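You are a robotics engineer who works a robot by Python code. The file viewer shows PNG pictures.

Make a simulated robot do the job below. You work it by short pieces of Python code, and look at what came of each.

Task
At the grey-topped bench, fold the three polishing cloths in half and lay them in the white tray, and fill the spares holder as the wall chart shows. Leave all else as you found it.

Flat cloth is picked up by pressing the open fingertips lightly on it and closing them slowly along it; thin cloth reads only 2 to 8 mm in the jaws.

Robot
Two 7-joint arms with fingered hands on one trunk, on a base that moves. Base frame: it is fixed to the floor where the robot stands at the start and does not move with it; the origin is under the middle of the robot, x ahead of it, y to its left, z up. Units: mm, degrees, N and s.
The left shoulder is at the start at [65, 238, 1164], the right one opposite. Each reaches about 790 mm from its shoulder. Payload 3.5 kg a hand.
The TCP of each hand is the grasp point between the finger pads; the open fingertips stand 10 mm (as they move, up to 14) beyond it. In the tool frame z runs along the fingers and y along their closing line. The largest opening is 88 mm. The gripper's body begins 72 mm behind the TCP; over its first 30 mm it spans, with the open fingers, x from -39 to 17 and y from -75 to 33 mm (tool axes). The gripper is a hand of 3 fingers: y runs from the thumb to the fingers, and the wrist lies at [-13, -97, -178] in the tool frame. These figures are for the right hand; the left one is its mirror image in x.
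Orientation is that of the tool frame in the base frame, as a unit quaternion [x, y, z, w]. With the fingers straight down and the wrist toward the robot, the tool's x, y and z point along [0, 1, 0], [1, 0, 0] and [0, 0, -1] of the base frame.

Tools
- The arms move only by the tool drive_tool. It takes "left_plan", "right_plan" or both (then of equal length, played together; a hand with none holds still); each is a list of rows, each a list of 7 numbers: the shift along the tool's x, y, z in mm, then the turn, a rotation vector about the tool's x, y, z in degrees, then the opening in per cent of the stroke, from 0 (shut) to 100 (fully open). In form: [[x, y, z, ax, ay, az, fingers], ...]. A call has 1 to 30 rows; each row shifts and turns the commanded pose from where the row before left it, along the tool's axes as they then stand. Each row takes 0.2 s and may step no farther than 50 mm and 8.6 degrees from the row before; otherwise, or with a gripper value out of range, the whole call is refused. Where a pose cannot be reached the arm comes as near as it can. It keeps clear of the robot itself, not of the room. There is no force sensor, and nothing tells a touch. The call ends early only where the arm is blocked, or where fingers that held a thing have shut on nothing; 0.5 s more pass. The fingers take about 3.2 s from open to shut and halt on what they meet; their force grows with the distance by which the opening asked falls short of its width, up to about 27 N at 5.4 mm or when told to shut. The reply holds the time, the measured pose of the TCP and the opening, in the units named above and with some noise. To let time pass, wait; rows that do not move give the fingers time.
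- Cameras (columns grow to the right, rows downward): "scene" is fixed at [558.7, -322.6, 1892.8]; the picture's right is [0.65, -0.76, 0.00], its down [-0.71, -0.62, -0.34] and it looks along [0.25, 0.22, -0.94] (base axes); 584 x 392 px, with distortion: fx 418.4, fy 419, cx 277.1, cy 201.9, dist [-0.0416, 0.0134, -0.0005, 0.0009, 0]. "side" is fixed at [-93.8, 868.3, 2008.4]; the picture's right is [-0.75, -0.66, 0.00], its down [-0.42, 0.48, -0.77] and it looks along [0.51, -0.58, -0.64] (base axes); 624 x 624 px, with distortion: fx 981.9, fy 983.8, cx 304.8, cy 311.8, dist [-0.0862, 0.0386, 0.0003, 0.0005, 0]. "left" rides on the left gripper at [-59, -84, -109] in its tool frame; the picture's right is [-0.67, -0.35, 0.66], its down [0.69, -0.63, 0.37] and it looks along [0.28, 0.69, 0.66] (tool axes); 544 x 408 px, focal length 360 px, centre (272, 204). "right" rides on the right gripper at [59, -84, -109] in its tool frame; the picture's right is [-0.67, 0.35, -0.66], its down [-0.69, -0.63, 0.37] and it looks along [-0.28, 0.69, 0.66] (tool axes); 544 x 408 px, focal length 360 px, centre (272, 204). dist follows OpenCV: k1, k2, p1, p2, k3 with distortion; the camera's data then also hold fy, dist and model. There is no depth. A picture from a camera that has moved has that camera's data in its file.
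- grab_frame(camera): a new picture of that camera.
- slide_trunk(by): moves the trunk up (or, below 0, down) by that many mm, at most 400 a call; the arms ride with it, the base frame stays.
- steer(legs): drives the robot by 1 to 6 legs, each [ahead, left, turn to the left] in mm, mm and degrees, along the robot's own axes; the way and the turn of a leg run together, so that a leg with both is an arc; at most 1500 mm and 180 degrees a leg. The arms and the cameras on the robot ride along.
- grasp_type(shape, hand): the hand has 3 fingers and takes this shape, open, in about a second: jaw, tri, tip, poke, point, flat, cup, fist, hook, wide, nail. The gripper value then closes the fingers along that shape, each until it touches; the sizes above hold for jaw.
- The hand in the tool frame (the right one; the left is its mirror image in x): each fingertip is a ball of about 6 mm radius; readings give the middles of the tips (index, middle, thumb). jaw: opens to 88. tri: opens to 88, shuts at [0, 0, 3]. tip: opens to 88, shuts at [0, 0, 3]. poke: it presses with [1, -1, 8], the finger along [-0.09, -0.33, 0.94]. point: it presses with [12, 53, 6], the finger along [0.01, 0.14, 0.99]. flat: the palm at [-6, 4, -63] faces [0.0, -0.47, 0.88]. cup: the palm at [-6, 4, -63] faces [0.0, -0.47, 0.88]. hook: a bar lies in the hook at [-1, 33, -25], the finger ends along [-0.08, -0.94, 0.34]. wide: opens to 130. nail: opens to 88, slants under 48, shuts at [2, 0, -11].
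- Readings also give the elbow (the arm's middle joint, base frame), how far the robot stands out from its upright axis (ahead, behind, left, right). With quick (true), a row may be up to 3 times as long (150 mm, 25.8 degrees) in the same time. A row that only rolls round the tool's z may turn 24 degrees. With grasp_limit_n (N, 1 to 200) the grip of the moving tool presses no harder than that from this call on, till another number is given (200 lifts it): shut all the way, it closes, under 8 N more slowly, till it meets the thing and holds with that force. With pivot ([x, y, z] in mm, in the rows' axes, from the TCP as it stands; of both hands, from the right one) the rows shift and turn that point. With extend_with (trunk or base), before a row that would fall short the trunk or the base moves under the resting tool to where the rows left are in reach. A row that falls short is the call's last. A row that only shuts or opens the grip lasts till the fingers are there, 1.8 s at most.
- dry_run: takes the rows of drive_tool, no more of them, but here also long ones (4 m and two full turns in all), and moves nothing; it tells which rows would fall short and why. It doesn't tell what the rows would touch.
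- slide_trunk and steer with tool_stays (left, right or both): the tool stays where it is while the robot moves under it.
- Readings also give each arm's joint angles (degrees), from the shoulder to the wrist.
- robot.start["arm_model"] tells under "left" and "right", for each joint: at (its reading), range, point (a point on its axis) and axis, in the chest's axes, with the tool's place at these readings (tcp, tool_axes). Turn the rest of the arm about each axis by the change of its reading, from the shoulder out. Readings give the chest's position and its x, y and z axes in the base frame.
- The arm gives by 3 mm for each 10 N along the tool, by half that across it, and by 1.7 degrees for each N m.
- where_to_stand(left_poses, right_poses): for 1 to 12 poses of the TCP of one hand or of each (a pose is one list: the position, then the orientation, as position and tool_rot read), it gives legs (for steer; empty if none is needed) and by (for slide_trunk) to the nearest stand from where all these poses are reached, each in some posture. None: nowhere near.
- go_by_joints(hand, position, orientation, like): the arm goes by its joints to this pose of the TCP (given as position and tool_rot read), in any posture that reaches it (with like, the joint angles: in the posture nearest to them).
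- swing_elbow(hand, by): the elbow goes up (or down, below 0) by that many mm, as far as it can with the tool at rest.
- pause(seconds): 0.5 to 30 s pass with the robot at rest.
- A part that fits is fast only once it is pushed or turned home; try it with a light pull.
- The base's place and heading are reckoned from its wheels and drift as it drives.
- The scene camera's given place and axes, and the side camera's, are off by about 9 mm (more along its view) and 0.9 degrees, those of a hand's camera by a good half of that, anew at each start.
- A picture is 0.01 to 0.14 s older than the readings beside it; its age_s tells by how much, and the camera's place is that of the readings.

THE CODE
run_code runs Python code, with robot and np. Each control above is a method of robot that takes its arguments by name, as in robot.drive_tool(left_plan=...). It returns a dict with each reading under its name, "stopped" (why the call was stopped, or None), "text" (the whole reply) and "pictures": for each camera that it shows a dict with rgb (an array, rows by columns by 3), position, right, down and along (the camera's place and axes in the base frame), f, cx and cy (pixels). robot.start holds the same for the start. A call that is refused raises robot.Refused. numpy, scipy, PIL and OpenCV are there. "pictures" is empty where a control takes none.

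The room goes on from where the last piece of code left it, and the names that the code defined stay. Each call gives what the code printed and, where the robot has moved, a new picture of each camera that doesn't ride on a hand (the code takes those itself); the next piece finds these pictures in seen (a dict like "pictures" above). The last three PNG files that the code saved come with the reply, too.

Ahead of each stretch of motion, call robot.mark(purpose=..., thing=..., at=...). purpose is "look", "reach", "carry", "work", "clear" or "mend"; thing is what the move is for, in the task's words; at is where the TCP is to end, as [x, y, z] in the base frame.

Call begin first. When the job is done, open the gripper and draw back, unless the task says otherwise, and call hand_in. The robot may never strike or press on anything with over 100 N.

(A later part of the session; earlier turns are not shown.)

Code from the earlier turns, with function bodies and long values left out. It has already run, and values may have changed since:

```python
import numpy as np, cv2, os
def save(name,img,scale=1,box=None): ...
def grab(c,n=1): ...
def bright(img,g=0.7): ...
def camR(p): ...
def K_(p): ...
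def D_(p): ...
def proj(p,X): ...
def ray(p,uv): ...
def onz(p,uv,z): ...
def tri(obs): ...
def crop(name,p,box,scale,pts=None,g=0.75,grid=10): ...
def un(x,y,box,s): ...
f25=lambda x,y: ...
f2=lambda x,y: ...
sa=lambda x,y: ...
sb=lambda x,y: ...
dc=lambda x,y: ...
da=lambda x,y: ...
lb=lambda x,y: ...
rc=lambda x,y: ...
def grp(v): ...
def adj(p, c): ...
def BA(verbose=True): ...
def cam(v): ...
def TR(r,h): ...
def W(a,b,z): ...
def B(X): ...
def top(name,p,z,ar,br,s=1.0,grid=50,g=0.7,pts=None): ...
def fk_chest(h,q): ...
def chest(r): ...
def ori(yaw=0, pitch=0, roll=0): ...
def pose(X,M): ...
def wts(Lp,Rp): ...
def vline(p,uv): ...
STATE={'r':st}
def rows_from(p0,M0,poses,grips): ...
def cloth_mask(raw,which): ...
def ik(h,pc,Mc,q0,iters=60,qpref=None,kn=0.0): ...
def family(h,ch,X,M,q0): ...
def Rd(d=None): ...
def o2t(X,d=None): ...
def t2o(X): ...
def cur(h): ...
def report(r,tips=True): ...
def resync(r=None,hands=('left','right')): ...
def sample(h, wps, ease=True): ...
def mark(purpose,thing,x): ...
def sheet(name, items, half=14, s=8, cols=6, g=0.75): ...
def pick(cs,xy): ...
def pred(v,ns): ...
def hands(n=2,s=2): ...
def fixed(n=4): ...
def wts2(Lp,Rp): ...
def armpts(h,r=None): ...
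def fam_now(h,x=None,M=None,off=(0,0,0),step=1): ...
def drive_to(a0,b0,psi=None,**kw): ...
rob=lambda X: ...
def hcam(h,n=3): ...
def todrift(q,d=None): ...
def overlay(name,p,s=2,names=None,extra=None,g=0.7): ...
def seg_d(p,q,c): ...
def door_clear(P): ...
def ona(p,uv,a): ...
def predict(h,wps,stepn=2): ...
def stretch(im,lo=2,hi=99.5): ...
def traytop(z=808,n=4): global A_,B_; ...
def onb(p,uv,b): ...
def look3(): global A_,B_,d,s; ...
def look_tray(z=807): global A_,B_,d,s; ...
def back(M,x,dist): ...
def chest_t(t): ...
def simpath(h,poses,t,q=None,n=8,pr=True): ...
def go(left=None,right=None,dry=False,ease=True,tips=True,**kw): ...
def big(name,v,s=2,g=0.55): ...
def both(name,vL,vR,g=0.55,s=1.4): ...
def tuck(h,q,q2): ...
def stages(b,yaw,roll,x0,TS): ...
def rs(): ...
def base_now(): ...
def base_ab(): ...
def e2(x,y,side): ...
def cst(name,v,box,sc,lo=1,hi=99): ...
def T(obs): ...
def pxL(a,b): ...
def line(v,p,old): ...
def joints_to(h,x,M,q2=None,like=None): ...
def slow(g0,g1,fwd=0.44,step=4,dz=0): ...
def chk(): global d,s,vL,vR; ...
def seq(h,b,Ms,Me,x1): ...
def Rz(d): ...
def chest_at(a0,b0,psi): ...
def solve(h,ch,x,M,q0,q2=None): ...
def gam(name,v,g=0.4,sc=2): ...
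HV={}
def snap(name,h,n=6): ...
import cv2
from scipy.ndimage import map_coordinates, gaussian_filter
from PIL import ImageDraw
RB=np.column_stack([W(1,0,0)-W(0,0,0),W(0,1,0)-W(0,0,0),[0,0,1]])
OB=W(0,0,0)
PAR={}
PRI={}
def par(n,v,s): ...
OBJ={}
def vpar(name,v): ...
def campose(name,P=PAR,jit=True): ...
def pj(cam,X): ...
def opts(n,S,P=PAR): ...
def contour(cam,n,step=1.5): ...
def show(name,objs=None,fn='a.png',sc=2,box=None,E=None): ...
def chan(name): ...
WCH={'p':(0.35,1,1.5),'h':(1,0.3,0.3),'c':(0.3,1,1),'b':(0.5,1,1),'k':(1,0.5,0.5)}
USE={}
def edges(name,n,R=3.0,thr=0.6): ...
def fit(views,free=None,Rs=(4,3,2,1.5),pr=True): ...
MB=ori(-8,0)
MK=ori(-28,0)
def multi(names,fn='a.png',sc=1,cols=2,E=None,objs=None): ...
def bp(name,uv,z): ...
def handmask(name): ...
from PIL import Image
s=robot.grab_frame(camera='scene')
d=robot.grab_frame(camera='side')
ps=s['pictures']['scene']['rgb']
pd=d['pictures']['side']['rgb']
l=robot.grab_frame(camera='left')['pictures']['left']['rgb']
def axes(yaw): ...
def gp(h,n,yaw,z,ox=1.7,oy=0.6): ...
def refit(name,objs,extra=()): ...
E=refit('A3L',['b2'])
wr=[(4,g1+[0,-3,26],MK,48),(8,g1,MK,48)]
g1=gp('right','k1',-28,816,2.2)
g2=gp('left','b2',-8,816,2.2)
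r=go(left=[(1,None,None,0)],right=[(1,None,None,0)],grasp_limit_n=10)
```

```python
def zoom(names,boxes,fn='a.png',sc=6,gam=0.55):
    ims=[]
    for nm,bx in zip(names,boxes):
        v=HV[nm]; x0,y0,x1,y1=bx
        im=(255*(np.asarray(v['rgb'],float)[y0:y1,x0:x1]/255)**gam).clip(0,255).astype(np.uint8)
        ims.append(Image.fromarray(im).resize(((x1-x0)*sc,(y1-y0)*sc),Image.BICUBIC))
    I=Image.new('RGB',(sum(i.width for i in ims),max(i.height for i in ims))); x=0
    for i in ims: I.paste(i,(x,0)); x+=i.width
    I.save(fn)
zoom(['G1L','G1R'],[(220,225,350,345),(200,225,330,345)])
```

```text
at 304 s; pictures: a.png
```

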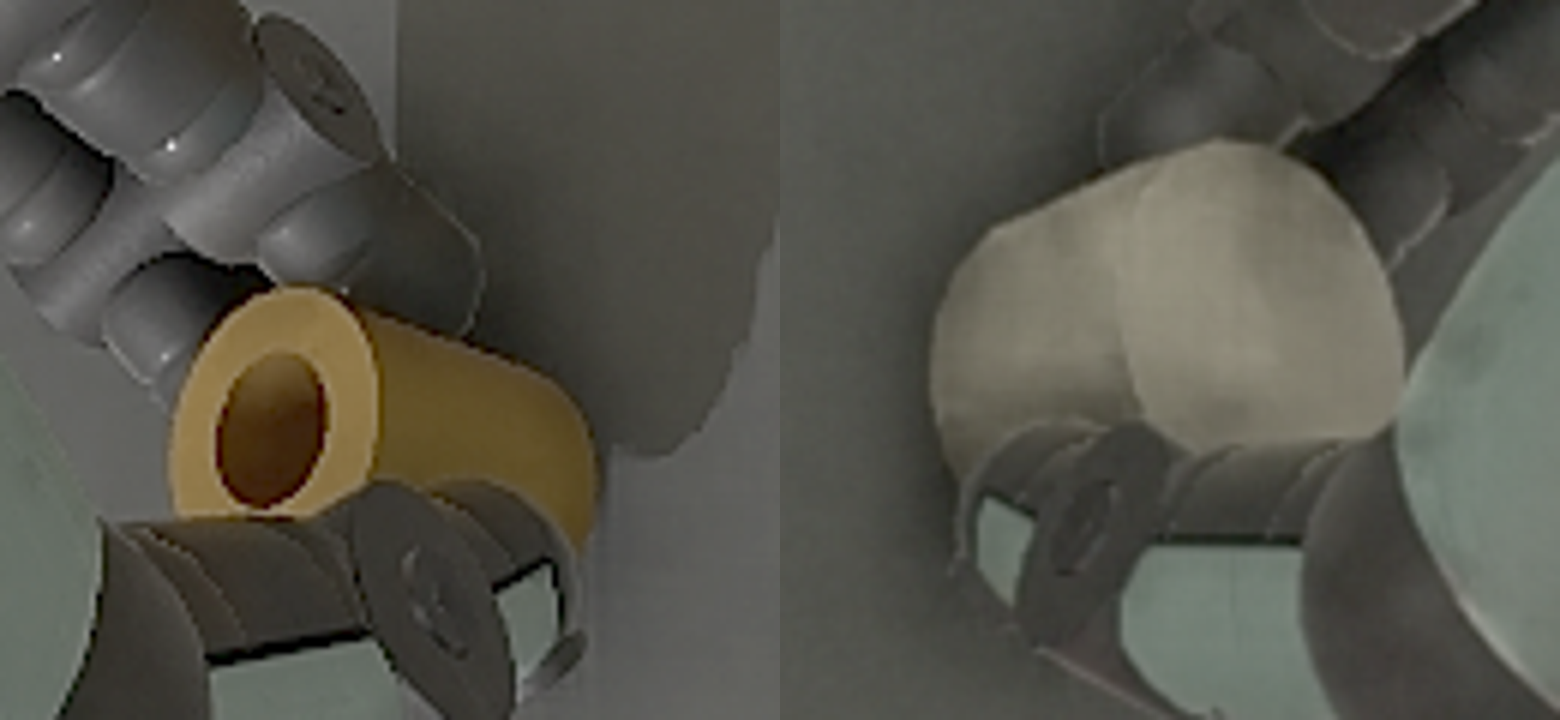

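```python
from scipy.optimize import least_squares
def tcpB(v):
    p,M=v['tcp']; return RB.T@(np.array(p)-OB),RB.T@M
def cylpts(x,r,hh,ph,k):
    ax=np.array([x[3],x[4],1.]); ax/=np.linalg.norm(ax); e1=np.cross([0,1,0],ax); e1/=np.linalg.norm(e1); e2=np.cross(ax,e1)
    return x[:3]+np.multiply.outer(hh*k,ax)+np.multiply.outer(r*np.cos(ph),e1)+np.multiply.outer(r*np.sin(ph),e2)
def partmask(name,kind):
    im=cv2.GaussianBlur(np.asarray(HV[name]['rgb'],np.float32),(0,0),0.7); R_,G_,B_=im[...,0],im[...,1],im[...,2]; S=R_+G_+B_+1
    if kind=='b': return (R_-B_)/S>0.16
    if kind=='k': return ((R_-B_)/S>0.035)&(S>125)&(R_>=G_*0.97)
    if kind=='cY': return (R_+G_-2*B_)/S>0.3
    if kind=='cB': return (B_-R_)/S>0.12
    if kind=='cR': return (R_-G_)/S>0.15
    if kind=='cG': return (G_-R_)/S>0.12
def held(name,kind,x0,r,hh,ri=None,sz=0.4,st=3.0,sxy=6,Rs=(7,5,3,2,1.5),fn=None,box=None,sc=6,excl=None):
    vpar(name,HV[name]); cam=campose(name); lab=chan(name); w=WCH[kind[0]]; pm=partmask(name,kind).astype(float)
    x=np.array(x0,float); x0=x.copy(); sg=np.array([sxy,sxy,sz,np.radians(st),np.radians(st)])
    ph=np.linspace(0,2*np.pi,120,endpoint=False)
    def P3(x,S):
        return cylpts(x,S[:,0],hh,S[:,1],S[:,2])*(1-S[:,6:7])+cylpts(x,S[:,3],hh,S[:,4],S[:,5])*S[:,6:7]
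    for R in Rs:
        out=[]
        def walk(A,tag):
            U=pj(cam,cylpts(x,A[:,0],hh,A[:,1],A[:,2])); c=U.mean(0); acc=0
            for k in range(len(U)):
                k2=(k+1)%len(U); e=U[k2]-U[k]; L=np.linalg.norm(e)
                if L<1e-9: continue
                nn=np.array([e[1],-e[0]])/L
                if nn@(U[k]-c)<0: nn=-nn
                while acc<L: out.append([*A[k],*A[k2],acc/L,*nn,tag]); acc+=1.2
                acc-=L
        mk=lambda rr,k:np.stack([np.full_like(ph,rr),ph,np.full_like(ph,k)],1)
        A=np.vstack([mk(r,0),mk(r,1)]); U=pj(cam,cylpts(x,A[:,0],hh,A[:,1],A[:,2])); idx=cv2.convexHull(U.astype(np.float32),returnPoints=False)[:,0]; walk(A[idx],0)
        if ri: walk(mk(ri,1),1)
        S=np.array(out); U=pj(cam,P3(x,S)); N=S[:,7:9]
        ts=np.arange(-R-1,R+1.01,0.25); Q=U[:,None]+N[:,None]*ts[None,:,None]; G=0
        for k in range(3):
            pr=map_coordinates(lab[...,k],[Q[...,1],Q[...,0]],order=3,mode='nearest',prefilter=False); G=G+(w[k]*(pr[:,4:]-pr[:,:-4]))**2
        G=np.sqrt(G); tt=ts[2:-2]; Qc=Q[:,2:-2]
        mi=map_coordinates(pm,[(Qc-2*N[:,None])[...,1],(Qc-2*N[:,None])[...,0]],order=1,mode='nearest'); mo=map_coordinates(pm,[(Qc+2.5*N[:,None])[...,1],(Qc+2.5*N[:,None])[...,0]],order=1,mode='nearest')
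        gate=np.where(S[:,9:10]==0,mi,mo)
        Gw=G*gate*np.exp(-0.5*(tt/(R*0.9))**2); i=Gw.argmax(1); r_=np.arange(len(U)); ok=Gw.max(1)>0.5
        for _ in range(4):
            i=np.clip(i,1,len(tt)-2); i=i+np.where(G[r_,i+1]>G[r_,i],1,np.where(G[r_,i-1]>G[r_,i],-1,0))
        ok&=(i>0)&(i<len(tt)-1); i=np.clip(i,1,len(tt)-2); g0,g1,g2=G[r_,i-1],G[r_,i],G[r_,i+1]; t=tt[i]+0.25*np.clip(0.5*(g0-g2)/(g0-2*g1+g2-1e-9),-1,1)
        UE=U+N*t[:,None]; ok&=~((N[:,1]>0.55)&(S[:,9]==0))
        if excl is not None: ok&=~excl(UE)
        S_,UE_=S[ok],UE[ok]
        def res(x):
            e=((pj(cam,P3(x,S_))-UE_)*S_[:,7:9]).sum(1); c=max(0.4,R/4)
            return np.concatenate([np.sign(e)*c*np.sqrt(np.log1p((e/c)**2))/0.9,(x-x0)/sg])
        so=least_squares(res,x,x_scale=[1,1,1,.02,.02]); x=so.x
    e=((pj(cam,P3(x,S_))-UE_)*S_[:,7:9]).sum(1); C=np.linalg.inv(so.jac.T@so.jac)
    p,M=tcpB(HV[name]); ax=np.array([x[3],x[4],1.])
    print(name,'bottom',np.round(x[:3],2),'tilt',np.round(np.degrees(x[3:]),1),'sd',np.round(np.sqrt(np.diag(C))*[1,1,1,57,57],2),'n',len(e),'mad',np.round(np.median(np.abs(e)),2),'in tool',np.round(M.T@(x[:3]-p),2))
    c=U.mean(0); x0_,y0_=int(c[0]-65),int(c[1]-60); bx=box or (x0_,y0_,x0_+130,y0_+120)
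    im=(255*(np.asarray(HV[name]['rgb'],float)[bx[1]:bx[3],bx[0]:bx[2]]/255)**0.55).clip(0,255).astype(np.uint8)
    I=Image.fromarray(im).resize((im.shape[1]*sc,im.shape[0]*sc),Image.BICUBIC); D=ImageDraw.Draw(I)
    for u in (pj(cam,P3(x,S))+0.5-bx[:2])*sc: D.ellipse([u[0]-1,u[1]-1,u[0]+1,u[1]+1],fill=(0,255,255))
    for u in (UE_+0.5-bx[:2])*sc: D.ellipse([u[0]-1,u[1]-1,u[0]+1,u[1]+1],fill=(255,0,0))
    return x,I
def side(ims,fn='a.png'):
    I=Image.new('RGB',(sum(i.width for i in ims),max(i.height for i in ims))); x=0
    for i in ims: I.paste(i,(x,0)); x+=i.width
    I.save(fn)
def guess(name,ty=-2.0,zb=None,dz=15.4):
    p,M=tcpB(HV[name]); s=2 if HV[name]['hand']=='left' else -2; q=p+M@np.array([s,ty,dz])
    return [q[0],q[1],q[2] if zb is None else zb,0,0]
HB,HK=PAR['bz']-PAR['zt'],PAR['kz']-PAR['zt']
xl,Il=held('G1L','b',guess('G1L',-3,PAR['zt']),PAR['br'],HB,PAR['bi'])
xr,Ir=held('G1R','k',guess('G1R',-2,PAR['zt']),PAR['kr'],HK)
side([Il,Ir])
```

```text
G1L bottom [ 847.8  -148.54  800.68] tilt [1.3 1. ] sd [0.28 0.14 0.29 0.47 0.34] n 166 mad 0.09 in tool [ 1.49 -6.93 15.6 ]
G1R bottom [ 686.06 -748.21  800.98] tilt [-2.2  1.9] sd [0.3  0.39 0.33 1.14 1.84] n 116 mad 0.25 in tool [-3.56 -5.   14.44]
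at 304 s; pictures: a.png
```

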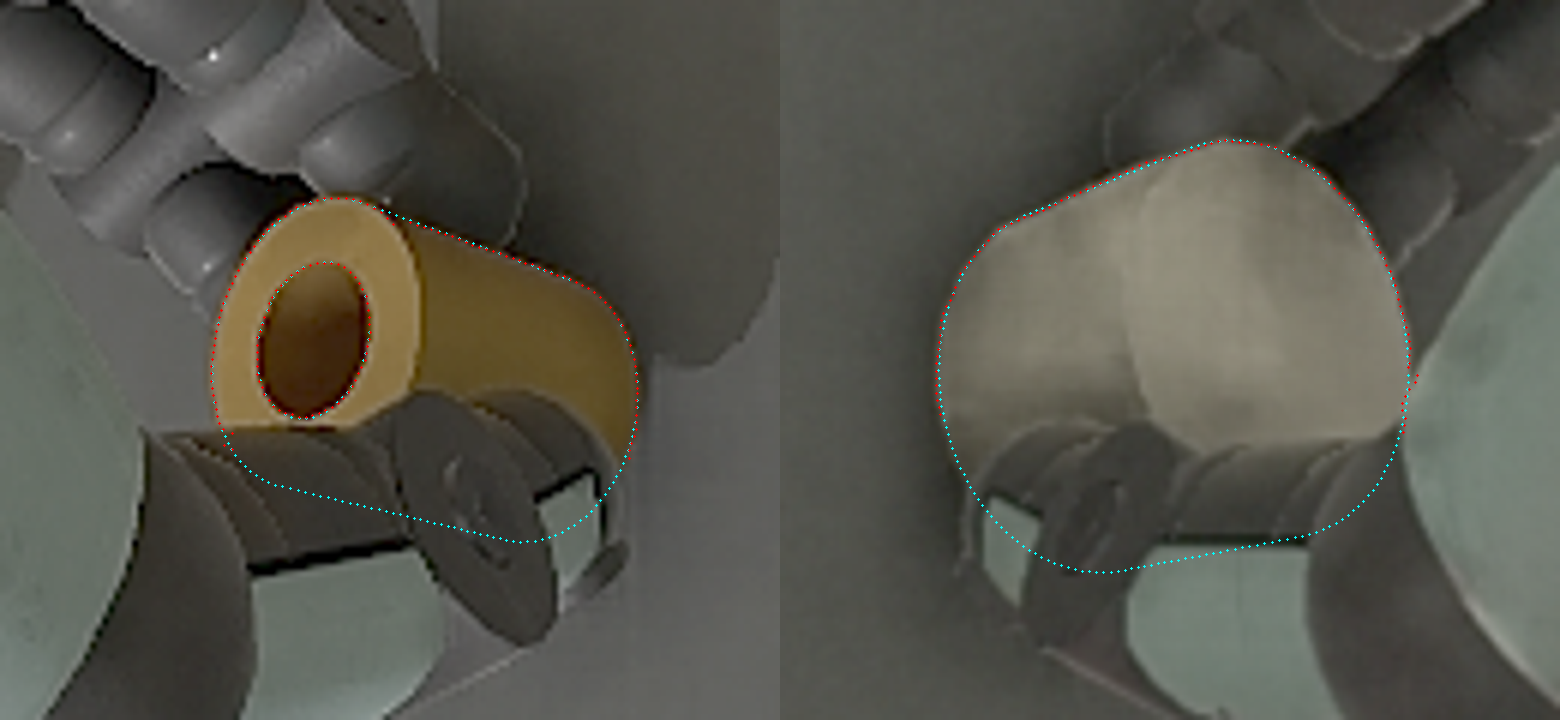

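```python
def intool(name,x):
    p,M=tcpB(HV[name]); return M.T@(x[:3]-p)
def over(n,off,yaw,zb):
    ex,ey=axes(yaw); return np.array([PAR[n+'a'],PAR[n+'b'],zb])-off[0]*ex-off[1]*ey+[0,0,off[2]]
oL,oR=intool('G1L',xl),intool('G1R',xr)
hl=over('p1',oL,-8,831); hr=over('p7',oR,-28,831); print(hl,hr)
wl=[(4,g2+[-2,0,38],MB,0),(9,hl+[2,12,9],MB,0),(13,hl,MB,0)]
wr=[(3,g1+[0,4,42],MK,0),(7,(735,-610,868),MK,0),(10,hr+[-8,-8,14],MK,0),(13,hr,MK,0)]
predict('left',wl,3); predict('right',wr,2)
go(left=wl,right=wr,dry=True);
```

```text
[ 803.54 -247.14  846.6 ] [ 802.98 -519.51  845.44]
   left 3 e 0.0 [ 73.  64. -72. 102.  67. -78. 100.] el [ 655.  136. 1091.] wr [ 757. -125. 1028.] 
   left 6 e 0.0 [ 75.  61. -72. 104.  69. -84. 106.] el [ 661.  119. 1091.] wr [ 740. -152. 1036.] 
   left 9 e 0.0 [ 78.  52. -74. 103.  71. -93. 115.] el [ 673.   73. 1083.] wr [ 709. -209. 1036.] 
   left 12 e 0.0 [ 78.  50. -74. 102.  70. -93. 116.] el [ 674.   62. 1077.] wr [ 707. -220. 1029.] 
   left 13 e 0.0 [ 78.  50. -74. 101.  70. -93. 116.] el [ 674.   61. 1076.] wr [ 707. -221. 1027.] 
   right 2 e 0.0 [ 48.  21.  19.  77.  40. -98.  28.] el [ 371. -573.  914.] wr [ 597. -710. 1027.] 162.0
   right 4 e 0.0 [  49.   19.   18.   81.   40. -103.   31.] el [ 379. -564.  914.] wr [ 601. -692. 1043.] 176.0
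   right 6 e 0.0 [  50.   10.   13.   87.   35. -108.   40.] el [ 395. -521.  904.] wr [ 626. -612. 1049.] 232.0
   right 8 e 0.0 [  53.    4.    7.   83.   28. -107.   47.] el [ 416. -486.  911.] wr [ 662. -542. 1048.] 276.0
   right 10 e 0.0 [  58.    1.    2.   73.   22. -101.   52.] el [ 438. -468.  930.] wr [ 701. -493. 1041.] 298.0
   right 12 e 0.0 [ 58.   1.   1.  70.  21. -98.  52.] el [ 439. -466.  931.] wr [ 708. -486. 1030.] 300.0
   right 13 e 0.0 [ 58.   1.   0.  70.  21. -97.  52.] el [ 439. -466.  931.] wr [ 709. -485. 1027.] 300.0
left max step 27.0 0.0
right max step 45.4 0.0
every row is in reach
at 304 s; pictures: scene, side
```

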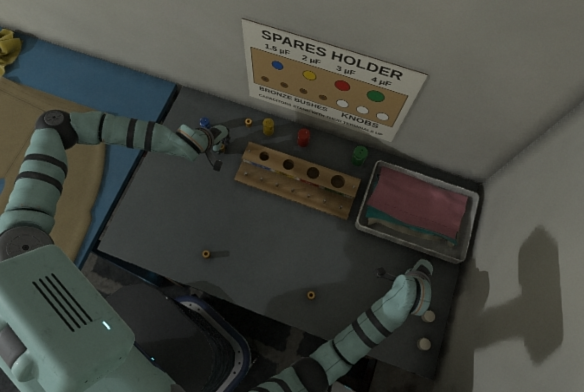

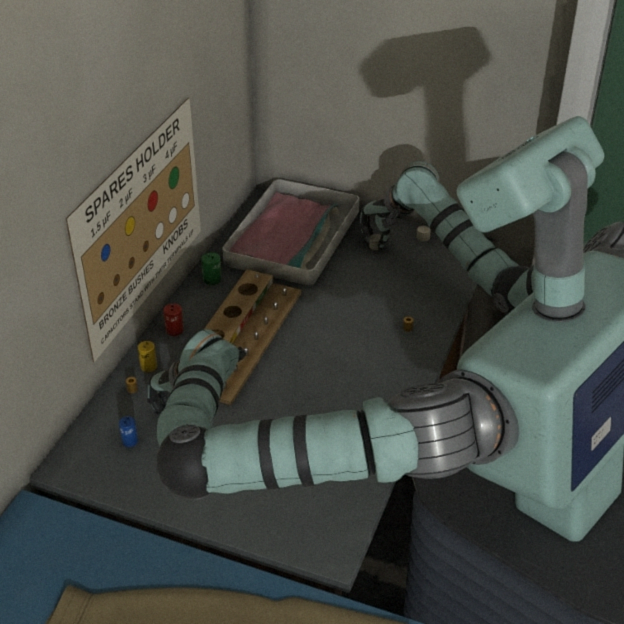

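```python
ML=ori(-20,0)
hl=over('p1',oL,-20,831)
wl=[(4,g2+[-2,0,38],MB,0),(10,hl+[2,12,9],ori(-18,0),0),(14,hl,ML,0)]
wr=[(3,g1+[0,4,42],MK,0),(8,(735,-610,868),MK,0),(11,hr+[-8,-8,14],MK,0),(14,hr,MK,0)]
mark('carry','knob and bronze bush',hr)
r=go(left=wl,right=wr)
snap('H1L','left'); snap('H1R','right')
multi(['H1L','H1R'],objs=[o for o in OBJ if o[0] in 'phc'],sc=2,cols=1)
```

```text
t 307.8 stopped None base [ 217.4 -176.3] -20.9 chest [ 241. -183. 1120.] out [720.0, 260.0, 460.0, 320.0]
  left [ 803.6 -247.3  846.3] err [ 0.7  1.1 -0.3] [-0.2  0.1  0. ] w 6.7 el [ 668.   79. 1075.] q [ 76  53 -73 103  66 -82 100]
      tips [[-3.4, 6.9, 4.9], [10.1, 9.2, 3.6], [1.3, -13.9, 3.4]]
  right [ 805.1 -521.2  845. ] err [ 2.1 -1.7 -0.4] [0.1 0.1 0. ] w 19.7 el [ 435. -522.  949.] q [ 61  14 -19  69  38 -97  66]
      tips [[6.0, 13.1, 2.8], [-10.3, 16.1, 2.8], [0.0, -18.1, 2.2]]
at 308 s; pictures: scene, side, a.png
```

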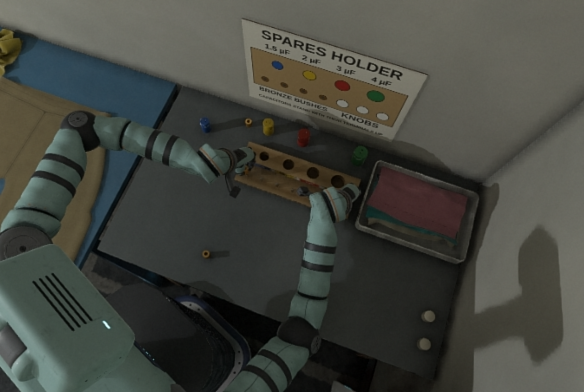

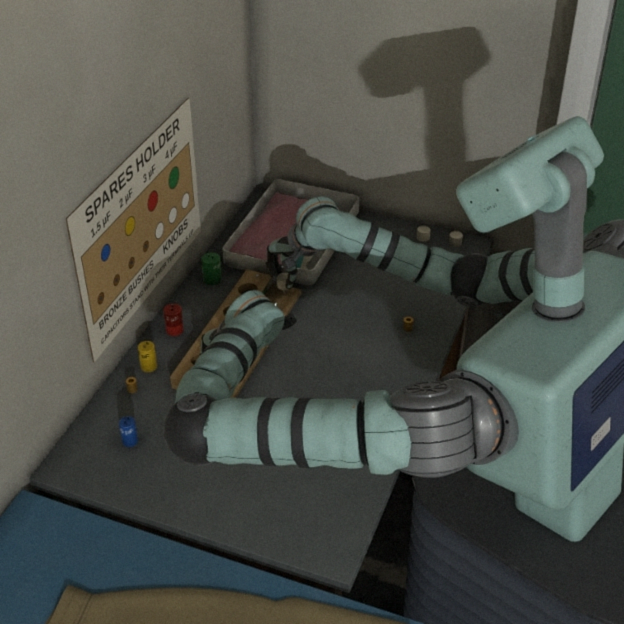

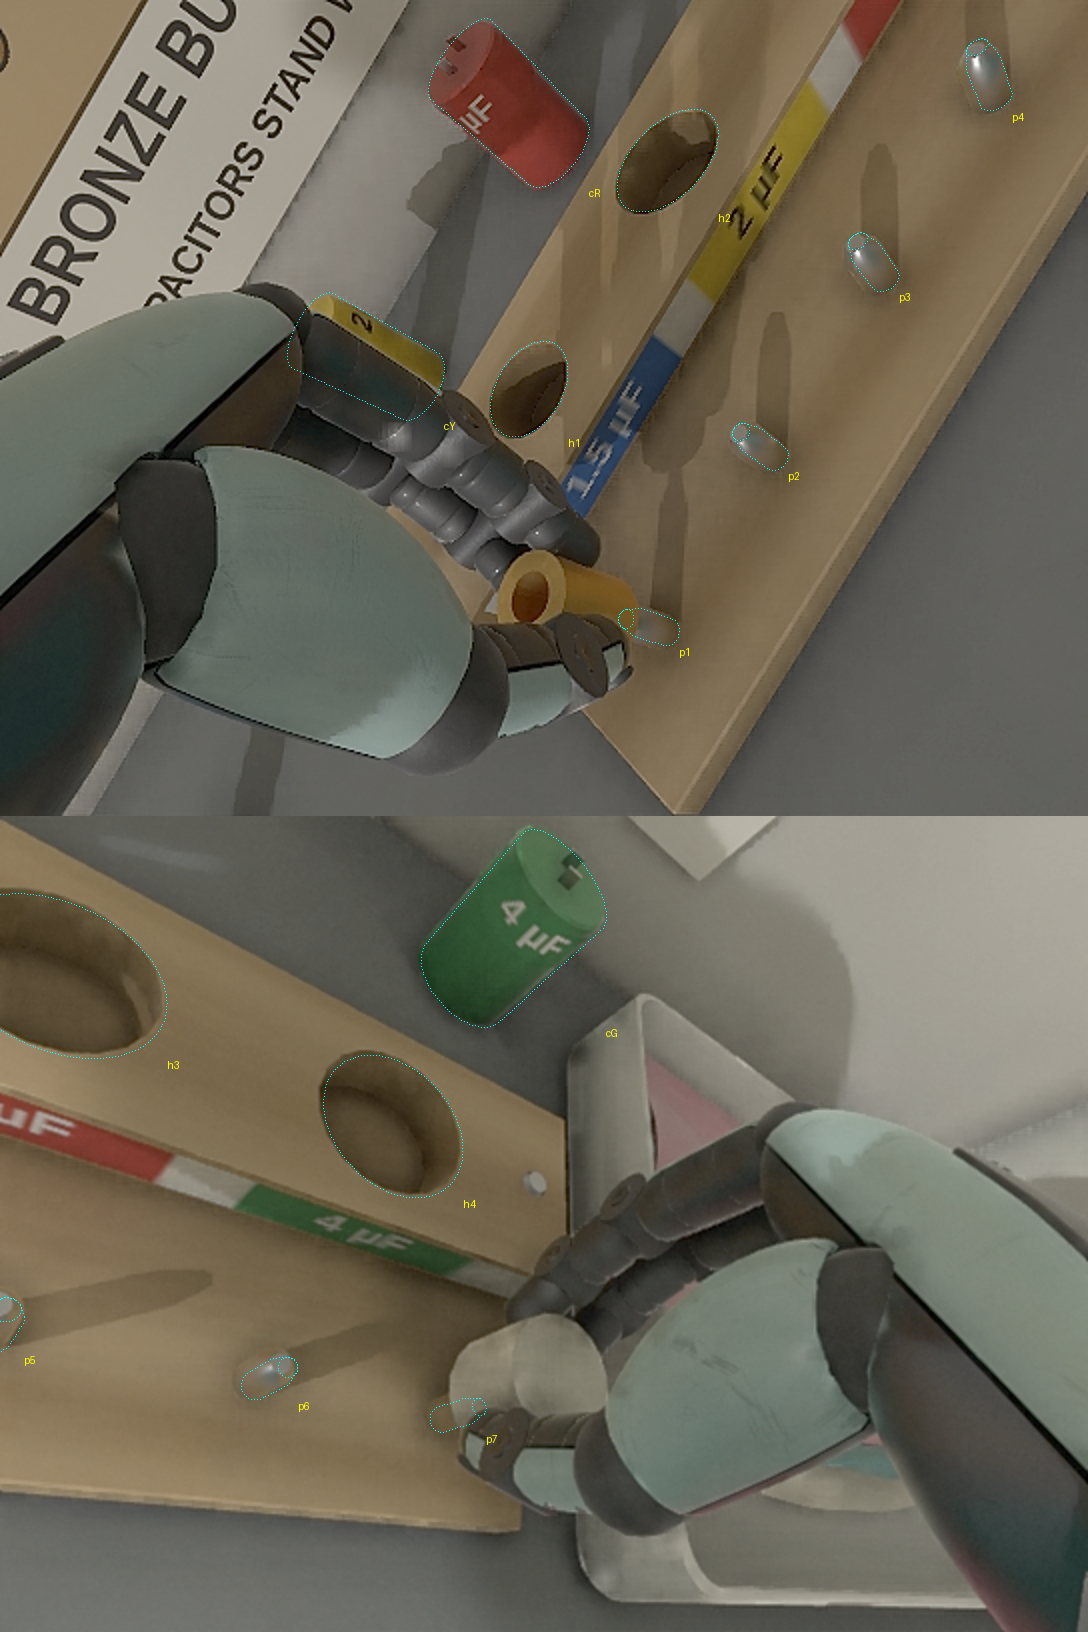

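```python
def locate(name,objs,sp=1.5,sr=0.12):
    USE[name]=list(objs)
    for i in range(3): par(f'v{name}{i}',0,sp); par(f'v{name}{i+3}',0,sr)
    E=fit([name],free=lambda x:x[:-1]=='v'+name,pr=False)
    cam=campose(name); c0=campose(name,jit=False); p,M=tcpB(HV[name])
    loc=c0[1].T@(p+M@[0,0,15]-c0[0]); print(name,'view shift at part',np.round(cam[0]+cam[1]@loc-(c0[0]+c0[1]@loc),2),
      {k[1]:(len(e[0]),round(float(np.median(np.abs(((pj(cam,opts(k[1],e[0]))-e[1])*e[0][:,5:7]).sum(1)))),2)) for k,e in E.items()})
    return E
def carry_guess(n0,x,n1):
    c0,c1=campose(n0),campose(n1); T=c1[1]@c0[1].T; ax=T@np.array([x[3],x[4],1.])
    return np.array([*(c1[0]+T@(x[:3]-c0[0])),ax[0]/ax[2],ax[1]/ax[2]])
E=locate('H1L',['p2','p3','p4','h1','h2']); E.update(locate('H1R',['p6','h3','h4','cG']))
gl,gr=carry_guess('G1L',xl,'H1L'),carry_guess('G1R',xr,'H1R'); print(np.round(gl,2),np.round(gr,2))
xl2,Il=held('H1L','b',gl,PAR['br'],HB,PAR['bi'],sz=0.7,sxy=2,Rs=(3,2,1.5,1.5))
xr2,Ir=held('H1R','k',gr,PAR['kr'],HK,sz=0.5,sxy=2,Rs=(3,2,1.5,1.5))
side([Il,Ir])
print('to go',np.round([PAR['p1a']-xl2[0],PAR['p1b']-xl2[1]],2),np.round([PAR['p7a']-xr2[0],PAR['p7b']-xr2[1]],2))
```

```text
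H1L view shift at part [-0.39 -0.6   0.24] {'p2': (64, 0.55), 'p3': (70, 0.37), 'p4': (75, 0.3), 'h1': (90, 0.1), 'h2': (105, 0.11)}
H1R view shift at part [-0.38 -1.33 -0.12] {'p6': (60, 0.59), 'h3': (134, 0.14), 'h4': (148, 0.14), 'cG': (189, 0.31)}
[ 797.31 -244.26  830.89    0.03    0.01] [ 798.58 -523.41  830.48   -0.04    0.03]
H1L bottom [ 796.99 -243.53  830.55] tilt [2.1 0.5] sd [0.31 0.11 0.35 0.47 0.34] n 171 mad 0.11 in tool [ 1.38 -7.47 15.74]
H1R bottom [ 798.1  -522.72  831.17] tilt [-2.4  2.4] sd [0.27 0.36 0.3  1.08 1.75] n 130 mad 0.16 in tool [-4.63 -5.43 13.85]
to go [-0.1  -1.16] [-1.21  2.41]
at 308 s; pictures: a.png
```

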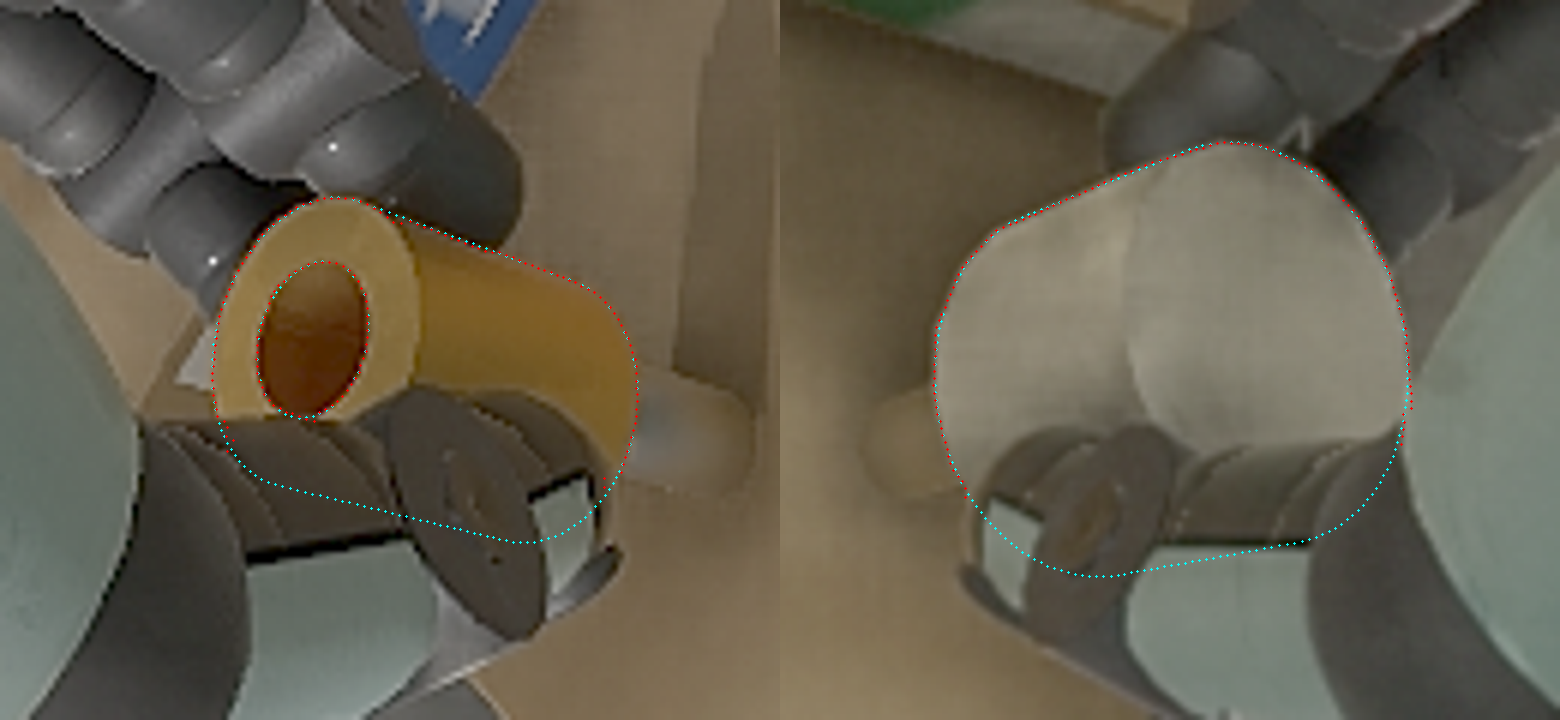

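```python
def part_now(name,x):
    h=HV[name]['hand']; p0,M0=tcpB(HV[name]); p1,M1=tcpB({'tcp':TR(STATE['r'],h)})
    return p1+M1@M0.T@(x[:3]-p0)
def aim(name,x,n,zb):
    h=HV[name]['hand']; q=part_now(name,x); d=np.array([PAR[n+'a'],PAR[n+'b'],zb])-q
    print(h,'part at',np.round(q,2),'to go',np.round(d,2)); return cur(h)[0]+d
al,ar=aim('H1L',xl2,'p1',825.8),aim('H1R',xr2,'p7',826)
mark('work','knob and bronze bush onto their pins',ar-[0,0,17.5])
r=go(left=[(2,al,None,0)],right=[(2,ar,None,0)])
al,ar=aim('H1L',xl2,'p1',808.3),aim('H1R',xr2,'p7',808.3)
```

```text
left part at [ 796.99 -243.53  830.55] to go [-0.1  -1.16 -4.75]
right part at [ 798.1  -522.72  831.17] to go [-1.21  2.41 -5.17]
t 308.6 stopped None base [ 217.4 -176.3] -20.9 chest [ 241. -183. 1120.] out [720.0, 260.0, 460.0, 320.0]
  left [ 803.5 -248.7  841.4] err [ 0.7  0.9 -0.4] [-0.2  0.1  0. ] w 6.7 el [ 669.   78. 1072.] q [ 76  52 -73 102  66 -82 100]
      tips [[-3.4, 6.9, 4.9], [10.1, 9.2, 3.6], [1.3, -13.9, 3.4]]
  right [ 803.8 -518.8  839.5] err [ 2.  -1.7 -0.8] [0.  0.3 0. ] w 19.7 el [ 433. -521.  946.] q [ 60  13 -19  69  37 -96  66]
      tips [[6.0, 13.1, 2.8], [-10.3, 16.1, 2.8], [0.0, -18.1, 2.2]]
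left part at [ 796.9  -244.89  825.65] to go [ -0.02   0.2  -17.35]
right part at [ 796.74 -520.3   825.68] to go [  0.15  -0.01 -17.38]
at 309 s; pictures: scene, side
```

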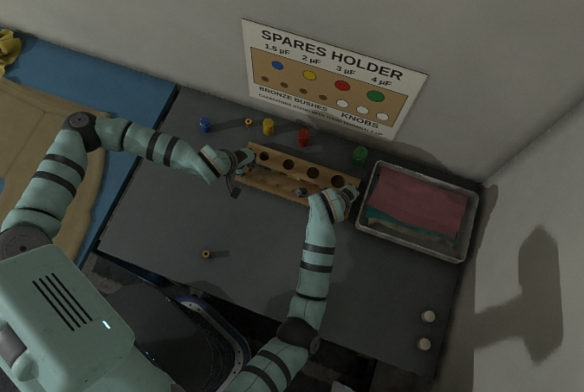

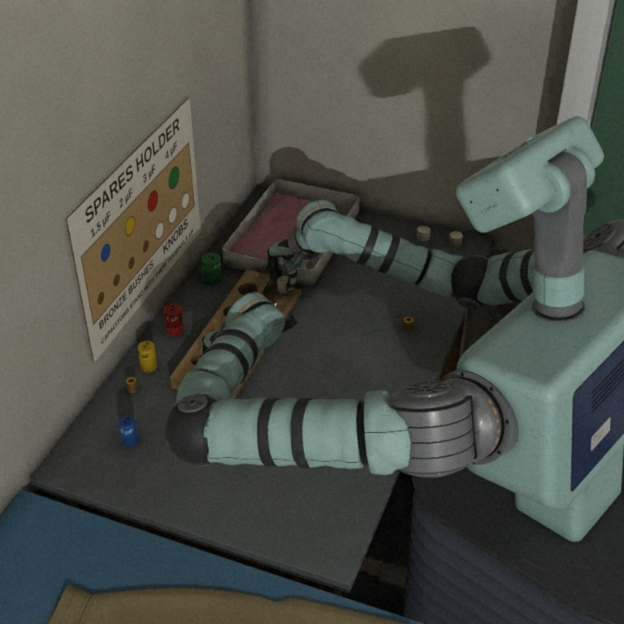

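```python
r=go(left=[(5,al,None,0)],right=[(5,ar,None,0)])
print(np.round(part_now('H1L',xl2),2),np.round(part_now('H1R',xr2),2))
snap('D1L','left'); snap('D1R','right')
E=locate('D1L',['p2','p3','p4','h1','h2']); E.update(locate('D1R',['p6','h3','h4']))
gl,gr=carry_guess('H1L',xl2,'D1L'),carry_guess('H1R',xr2,'D1R'); print(np.round(gl,2),np.round(gr,2))
xl3,Il=held('D1L','b',gl,PAR['br'],HB,PAR['bi'],sz=2,sxy=1,Rs=(5,3,2,1.5))
xr3,Ir=held('D1R','k',gr,PAR['kr'],HK,sz=2,sxy=1,Rs=(5,3,2,1.5))
side([Il,Ir]); multi(['D1L','D1R'],objs=[o for o in OBJ if o[0] in 'ph'],fn='b.png')
```

```text
t 309.8 stopped None base [ 217.4 -176.3] -20.9 chest [ 240. -183. 1120.] out [720.0, 260.0, 460.0, 320.0]
  left [ 803.1 -248.9  826. ] err [0.3 0.6 1.5] [-0.1 -0.2  0. ] w 6.6 el [ 667.   75. 1062.] q [ 74  51 -73 101  63 -80 100]
      tips [[-3.4, 6.9, 4.9], [9.6, 8.0, 3.6], [1.3, -13.9, 3.4]]
  right [ 803.8 -518.2  824.4] err [ 1.8 -1.1  1.5] [0.1 0.1 0. ] w 19.7 el [ 432. -520.  943.] q [ 59  13 -20  68  36 -93  65]
      tips [[6.0, 13.1, 2.8], [-10.3, 16.1, 2.8], [0.0, -18.1, 2.2]]
[ 796.58 -245.04  810.24] [ 796.76 -519.75  810.57]
D1L view shift at part [-0.23 -0.69  0.12] {'p2': (73, 0.54), 'p3': (78, 0.5), 'p4': (35, 0.77), 'h1': (70, 0.13), 'h2': (109, 0.1)}
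D1R view shift at part [-0.46 -1.36  0.21] {'p6': (58, 0.3), 'h3': (141, 0.15), 'h4': (152, 0.14)}
[ 796.57 -245.09  810.26    0.04    0.01] [ 796.62 -519.74  810.87   -0.04    0.04]
D1L bottom [ 796.96 -244.71  810.54] tilt [ 0.4 -0.4] sd [0.33 0.11 0.39 0.46 0.34] n 172 mad 0.1 in tool [ 1.82 -7.23 15.44]
D1R bottom [ 796.58 -519.82  811.44] tilt [-2.8  2.4] sd [0.28 0.39 0.37 1.03 1.74] n 124 mad 0.18 in tool [-4.77 -5.56 12.98]
at 310 s; pictures: scene, side, a.png, b.png
```

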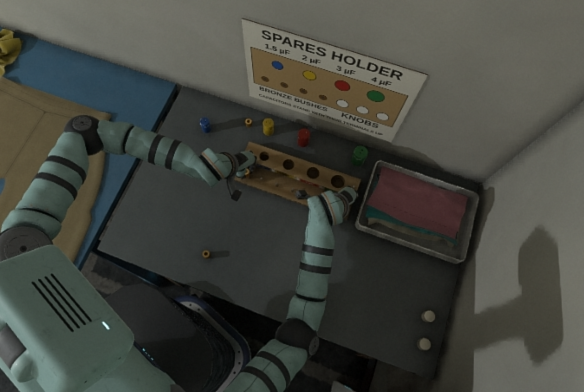

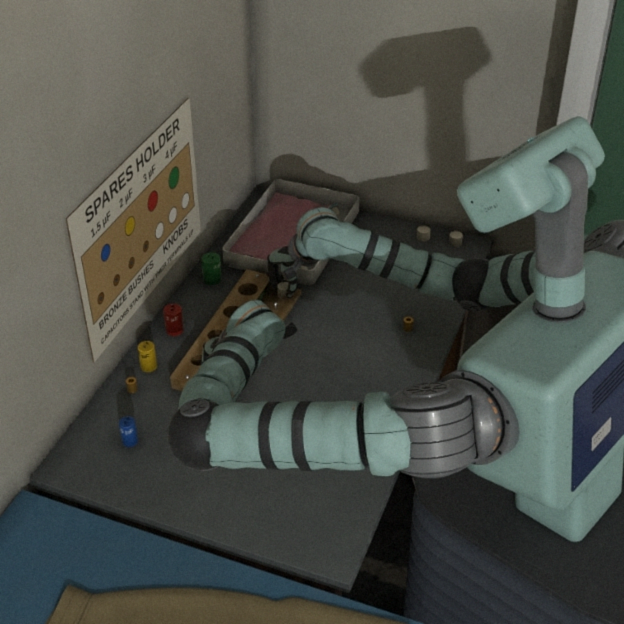

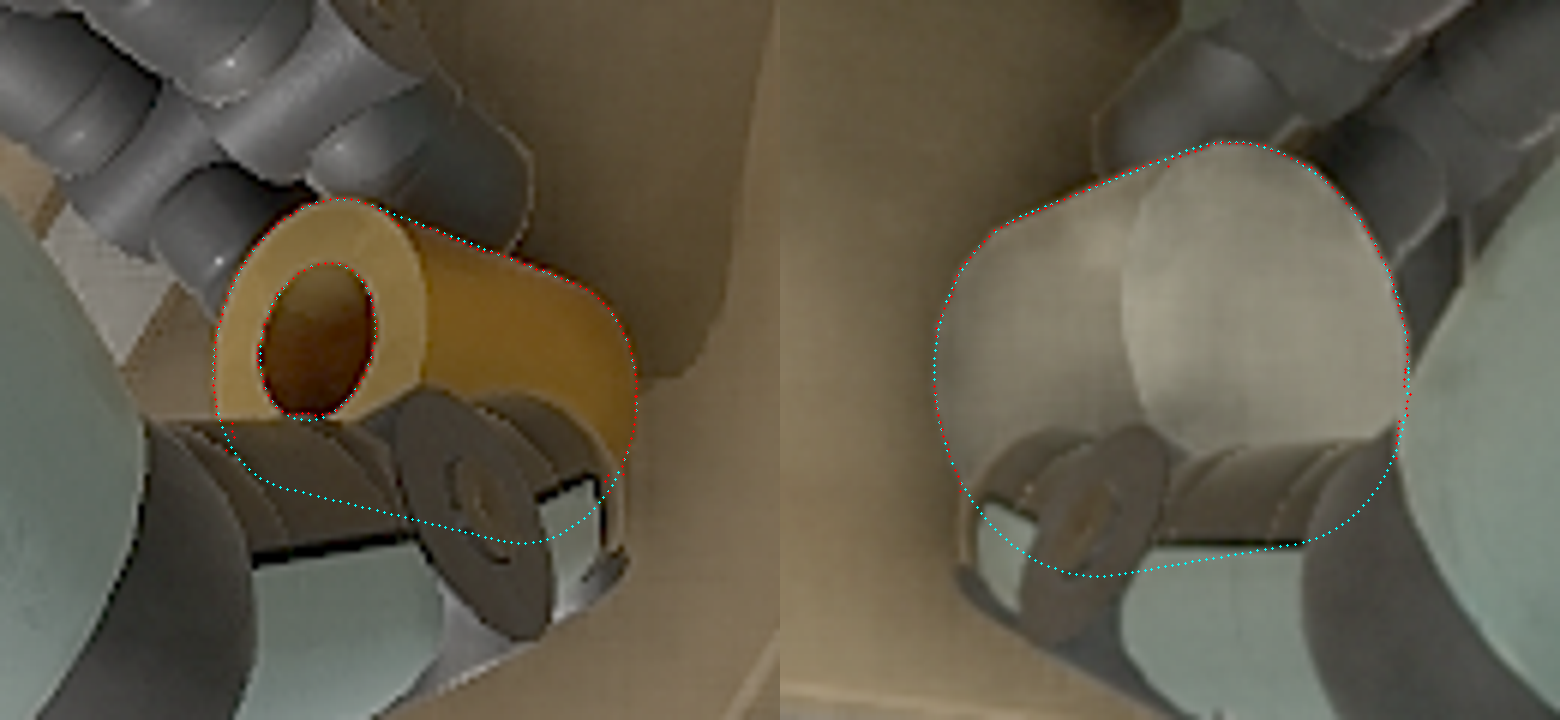

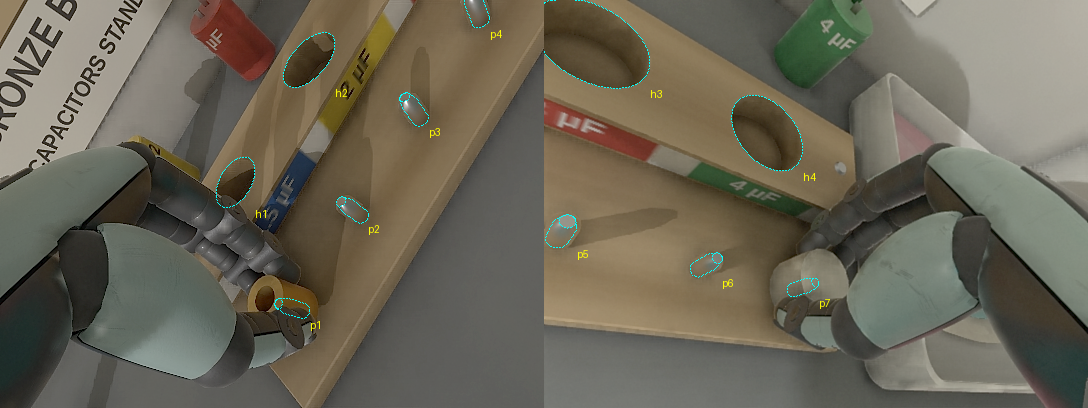

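```python
import matplotlib; matplotlib.use('Agg'); import matplotlib.pyplot as plt
fig,ax=plt.subplots(1,1,figsize=(10,5))
for nm,bb in(('H1L',(-330,-260)),('D1L',(-330,-260)),('H1R',(-520,-450)),('D1R',(-520,-450))):
    cam=campose(nm); g=np.asarray(HV[nm]['rgb'],float); g=g[...,0]*1.0
    aa=np.arange(745,785,0.1); bs=np.linspace(*bb,60)
    X=np.stack(np.broadcast_arrays(aa[:,None],bs[None],PAR['zt']),-1); U=pj(cam,X)
    pr=map_coordinates(g,[U[...,1],U[...,0]],order=1,mode='nearest').mean(1); gr_=np.gradient(pr)
    ax.plot(aa,pr,label=nm)
    from scipy.signal import find_peaks
    pk,_=find_peaks(np.abs(gr_),height=np.abs(gr_).max()*0.15); e=aa[pk]
    print(nm,'cam',np.round(cam[0],1),'edges',np.round(e,1),'z if same a',np.round([PAR['zt']+(cam[0][2]-PAR['zt'])*(x-e[0])/(x-cam[0][0]) for x in e],1))
ax.legend(); fig.savefig('a.png')
```

```text
Traceback (most recent call last):
  File "code161", line 1, in <module>
    import matplotlib; matplotlib.use('Agg'); import matplotlib.pyplot as plt
    ^^^^^^^^^^^^^^^^^
ModuleNotFoundError: No module named 'matplotlib'
at 310 s; pictures: none, as the robot has not moved
```

```python
from scipy.signal import find_peaks
ims=[]
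for nm,bb in(('H1L',(-330,-260)),('D1L',(-330,-260)),('H1R',(-520,-450)),('D1R',(-520,-450))):
    cam=campose(nm); g=np.asarray(HV[nm]['rgb'],float)
    aa=np.arange(755,795,0.1); bs=np.linspace(*bb,60)
    X=np.stack(np.broadcast_arrays(aa[:,None],bs[None],PAR['zt']),-1); U=pj(cam,X)
    P3_=np.stack([map_coordinates(g[...,k],[U[...,1],U[...,0]],order=1,mode='nearest') for k in range(3)],-1)
    ims.append(Image.fromarray((255*(P3_/255)**0.55).astype(np.uint8)).resize((200,600)))
    gr_=np.gradient(P3_[...,0].mean(1))
    pk,_=find_peaks(np.abs(gr_),height=np.abs(gr_).max()*0.12,distance=8); e=aa[pk]
    print(nm,'cam',np.round(cam[0],1),'edges',np.round(e,1),np.round(gr_[pk],2),'z if same a',np.round([PAR['zt']+(cam[0][2]-PAR['zt'])*(x-e[0])/(x-cam[0][0]) for x in e],1))
side(ims)
```

```text
H1L cam [ 708.3 -278.6  951.8] edges [772.7 776.7 777.7] [ 6.43  4.19 -2.46] z if same a [800.6 809.4 811.5]
D1L cam [ 707.8 -280.1  931.5] edges [772.7 777.3 778.4] [ 6.08  3.73 -2.33] z if same a [800.6 809.2 811.1]
H1R cam [ 754.3 -425.   959.5] edges [772.9 774.1 775. ] [ 8.75  4.9  -2.72] z if same a [800.6 810.2 816.7]
D1R cam [ 752.7 -421.9  939.1] edges [772.8 774.2 775.1] [ 9.63  4.82 -2.99] z if same a [800.6 809.6 814.8]
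at 310 s; pictures: a.png
```

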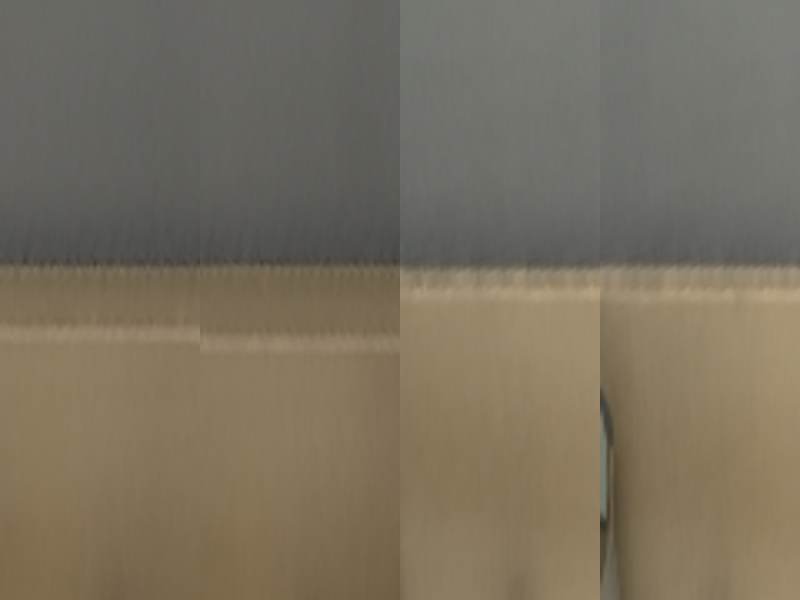

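```python
par('zs',810.4,0.2)
def toolbp(name,uv,x):
    cam=campose(name,jit=False); p,M=tcpB(HV[name]); o=M.T@(cam[0]-p); d=M.T@cam[1]@np.array([(uv[0]-272)/360,(uv[1]-204)/360,1]); return o+d*(x-o[0])/d[0]
for nm_,uv in (('tip',(270,240)),('dip disc',(262,212)),('pip disc',(223,183)),('knuckle top',(135,143)),('knuckle',(152,175))):
    print(nm_,[np.round(toolbp('G1L0',uv,x),1) for x in (-5,-13)])
# wall line
for nm in ('A3L','G1L0','G1L'):
    cam=campose(nm); g=np.asarray(HV[nm]['rgb'],float).mean(2); aa=np.arange(990,1035,0.2); bs=np.linspace(-225,-195,30)
    X=np.stack(np.broadcast_arrays(aa[:,None],bs[None],PAR['zt']),-1); U=pj(cam,X); pr=map_coordinates(g,[U[...,1],U[...,0]],order=1).mean(1); print(nm,'wall',aa[np.argmax(np.gradient(pr))])
zoom(['G1L0'],[(60,110,340,400)],sc=4)
for yaw in (-30,-36,-42):
    g=gp('right','k2',yaw,816,3,-3); print('yaw',yaw)
    predict('right',[(3,cur('right')[0]+[-2,0,34],MK,44),(9,(670,-700,868),ori((yaw-28)/2,0),52),(13,g+[0,0,40],ori(yaw,0),52),(17,g,ori(yaw,0),52)],4)
g=gp('left','b1',-20,816,2,-4)
predict('left',[(3,cur('left')[0]+[-2,0,34],ML,34),(13,g+[-6,0,40],ML,38),(17,g,ML,38)],4)
```

```text
tip [array([-5. , 21.5,  4.3]), array([-13. ,   7.2, -11.3])]
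dip disc [array([-5. , 43.5,  9.7]), array([-13. ,  26.1,  -6.6])]
pip disc [array([ -5. ,  51.6, -13.3]), array([-13. ,  33.1, -26.4])]
knuckle top [array([ -5. ,  44.7, -59.2]), array([-13. ,  27.1, -65.8])]
knuckle [array([ -5. ,  27.9, -54.2]), array([-13. ,  12.7, -61.5])]
A3L wall 1005.8000000000036
G1L0 wall 1004.4000000000033
G1L wall 1004.8000000000034
yaw -30
   right 4 e 0.0 [  59.   14.  -17.   74.   39. -102.   66.] el [ 430. -526.  944.] wr [ 698. -491. 1041.] 241.0
   right 8 e 0.0 [  45.   30.   -3.   91.   53. -106.   56.] el [ 344. -602.  919.] wr [ 599. -629. 1048.] 152.0
   right 12 e 0.0 [ 36.  42.   9.  85.  62. -96.  37.] el [ 276. -652.  933.] wr [ 518. -763. 1041.] 60.0
   right 16 e 0.0 [ 33.  41.   9.  81.  59. -88.  31.] el [ 267. -646.  922.] wr [ 511. -775. 1002.] 54.0
   right 17 e 0.0 [ 33.  41.   9.  81.  58. -87.  31.] el [ 266. -645.  921.] wr [ 511. -775.  997.] 54.0
yaw -36
   right 4 e 0.0 [  59.   14.  -17.   74.   39. -102.   66.] el [ 430. -526.  944.] wr [ 699. -491. 1041.] 241.0
   right 8 e 0.0 [  45.   29.   -3.   91.   52. -108.   59.] el [ 346. -599.  917.] wr [ 601. -625. 1048.] 155.0
   right 12 e 0.0 [ 36.  41.   9.  86.  59. -98.  44.] el [ 279. -648.  930.] wr [ 522. -754. 1041.] 66.0
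   right 16 e 0.0 [ 33.  40.   8.  82.  55. -89.  39.] el [ 269. -643.  920.] wr [ 515. -766. 1002.] 60.0
   right 17 e 0.0 [ 33.  40.   8.  82.  54. -88.  39.] el [ 268. -642.  919.] wr [ 515. -766.  997.] 61.0
yaw -42
   right 4 e 0.0 [  59.   14.  -17.   74.   39. -102.   67.] el [ 430. -525.  944.] wr [ 699. -490. 1041.] 241.0
   right 8 e 0.0 [  45.   28.   -3.   91.   50. -109.   61.] el [ 349. -596.  916.] wr [ 603. -621. 1048.] 159.0
   right 12 e 0.0 [  37.   40.    8.   87.   55. -100.   51.] el [ 284. -644.  927.] wr [ 527. -746. 1041.] 74.0
   right 16 e 0.0 [ 34.  40.   8.  83.  51. -92.  47.] el [ 272. -640.  918.] wr [ 521. -757. 1002.] 67.0
   right 17 e 0.0 [ 33.  39.   7.  83.  50. -91.  46.] el [ 272. -639.  917.] wr [ 521. -757.  997.] 68.0
   left 4 e 0.0 [ 77.  53. -72. 103.  68. -83.  99.] el [ 671.   79. 1081.] wr [ 716. -202. 1039.] 
   left 8 e 0.0 [ 77.  54. -70.  90.  70. -73.  83.] el [ 670.   85. 1082.] wr [ 782. -176. 1039.] 
   left 12 e 0.0 [ 78.  52. -69.  72.  75. -63.  64.] el [ 672.   71. 1080.] wr [ 852. -149. 1037.] 
   left 16 e 0.0 [ 76.  48. -69.  65.  73. -58.  60.] el [ 671.   57. 1062.] wr [ 864. -148. 1003.] 
   left 17 e 0.0 [ 75.  47. -69.  64.  72. -57.  59.] el [ 671.   56. 1059.] wr [ 864. -148.  997.]
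at 310 s; pictures: a.png
```

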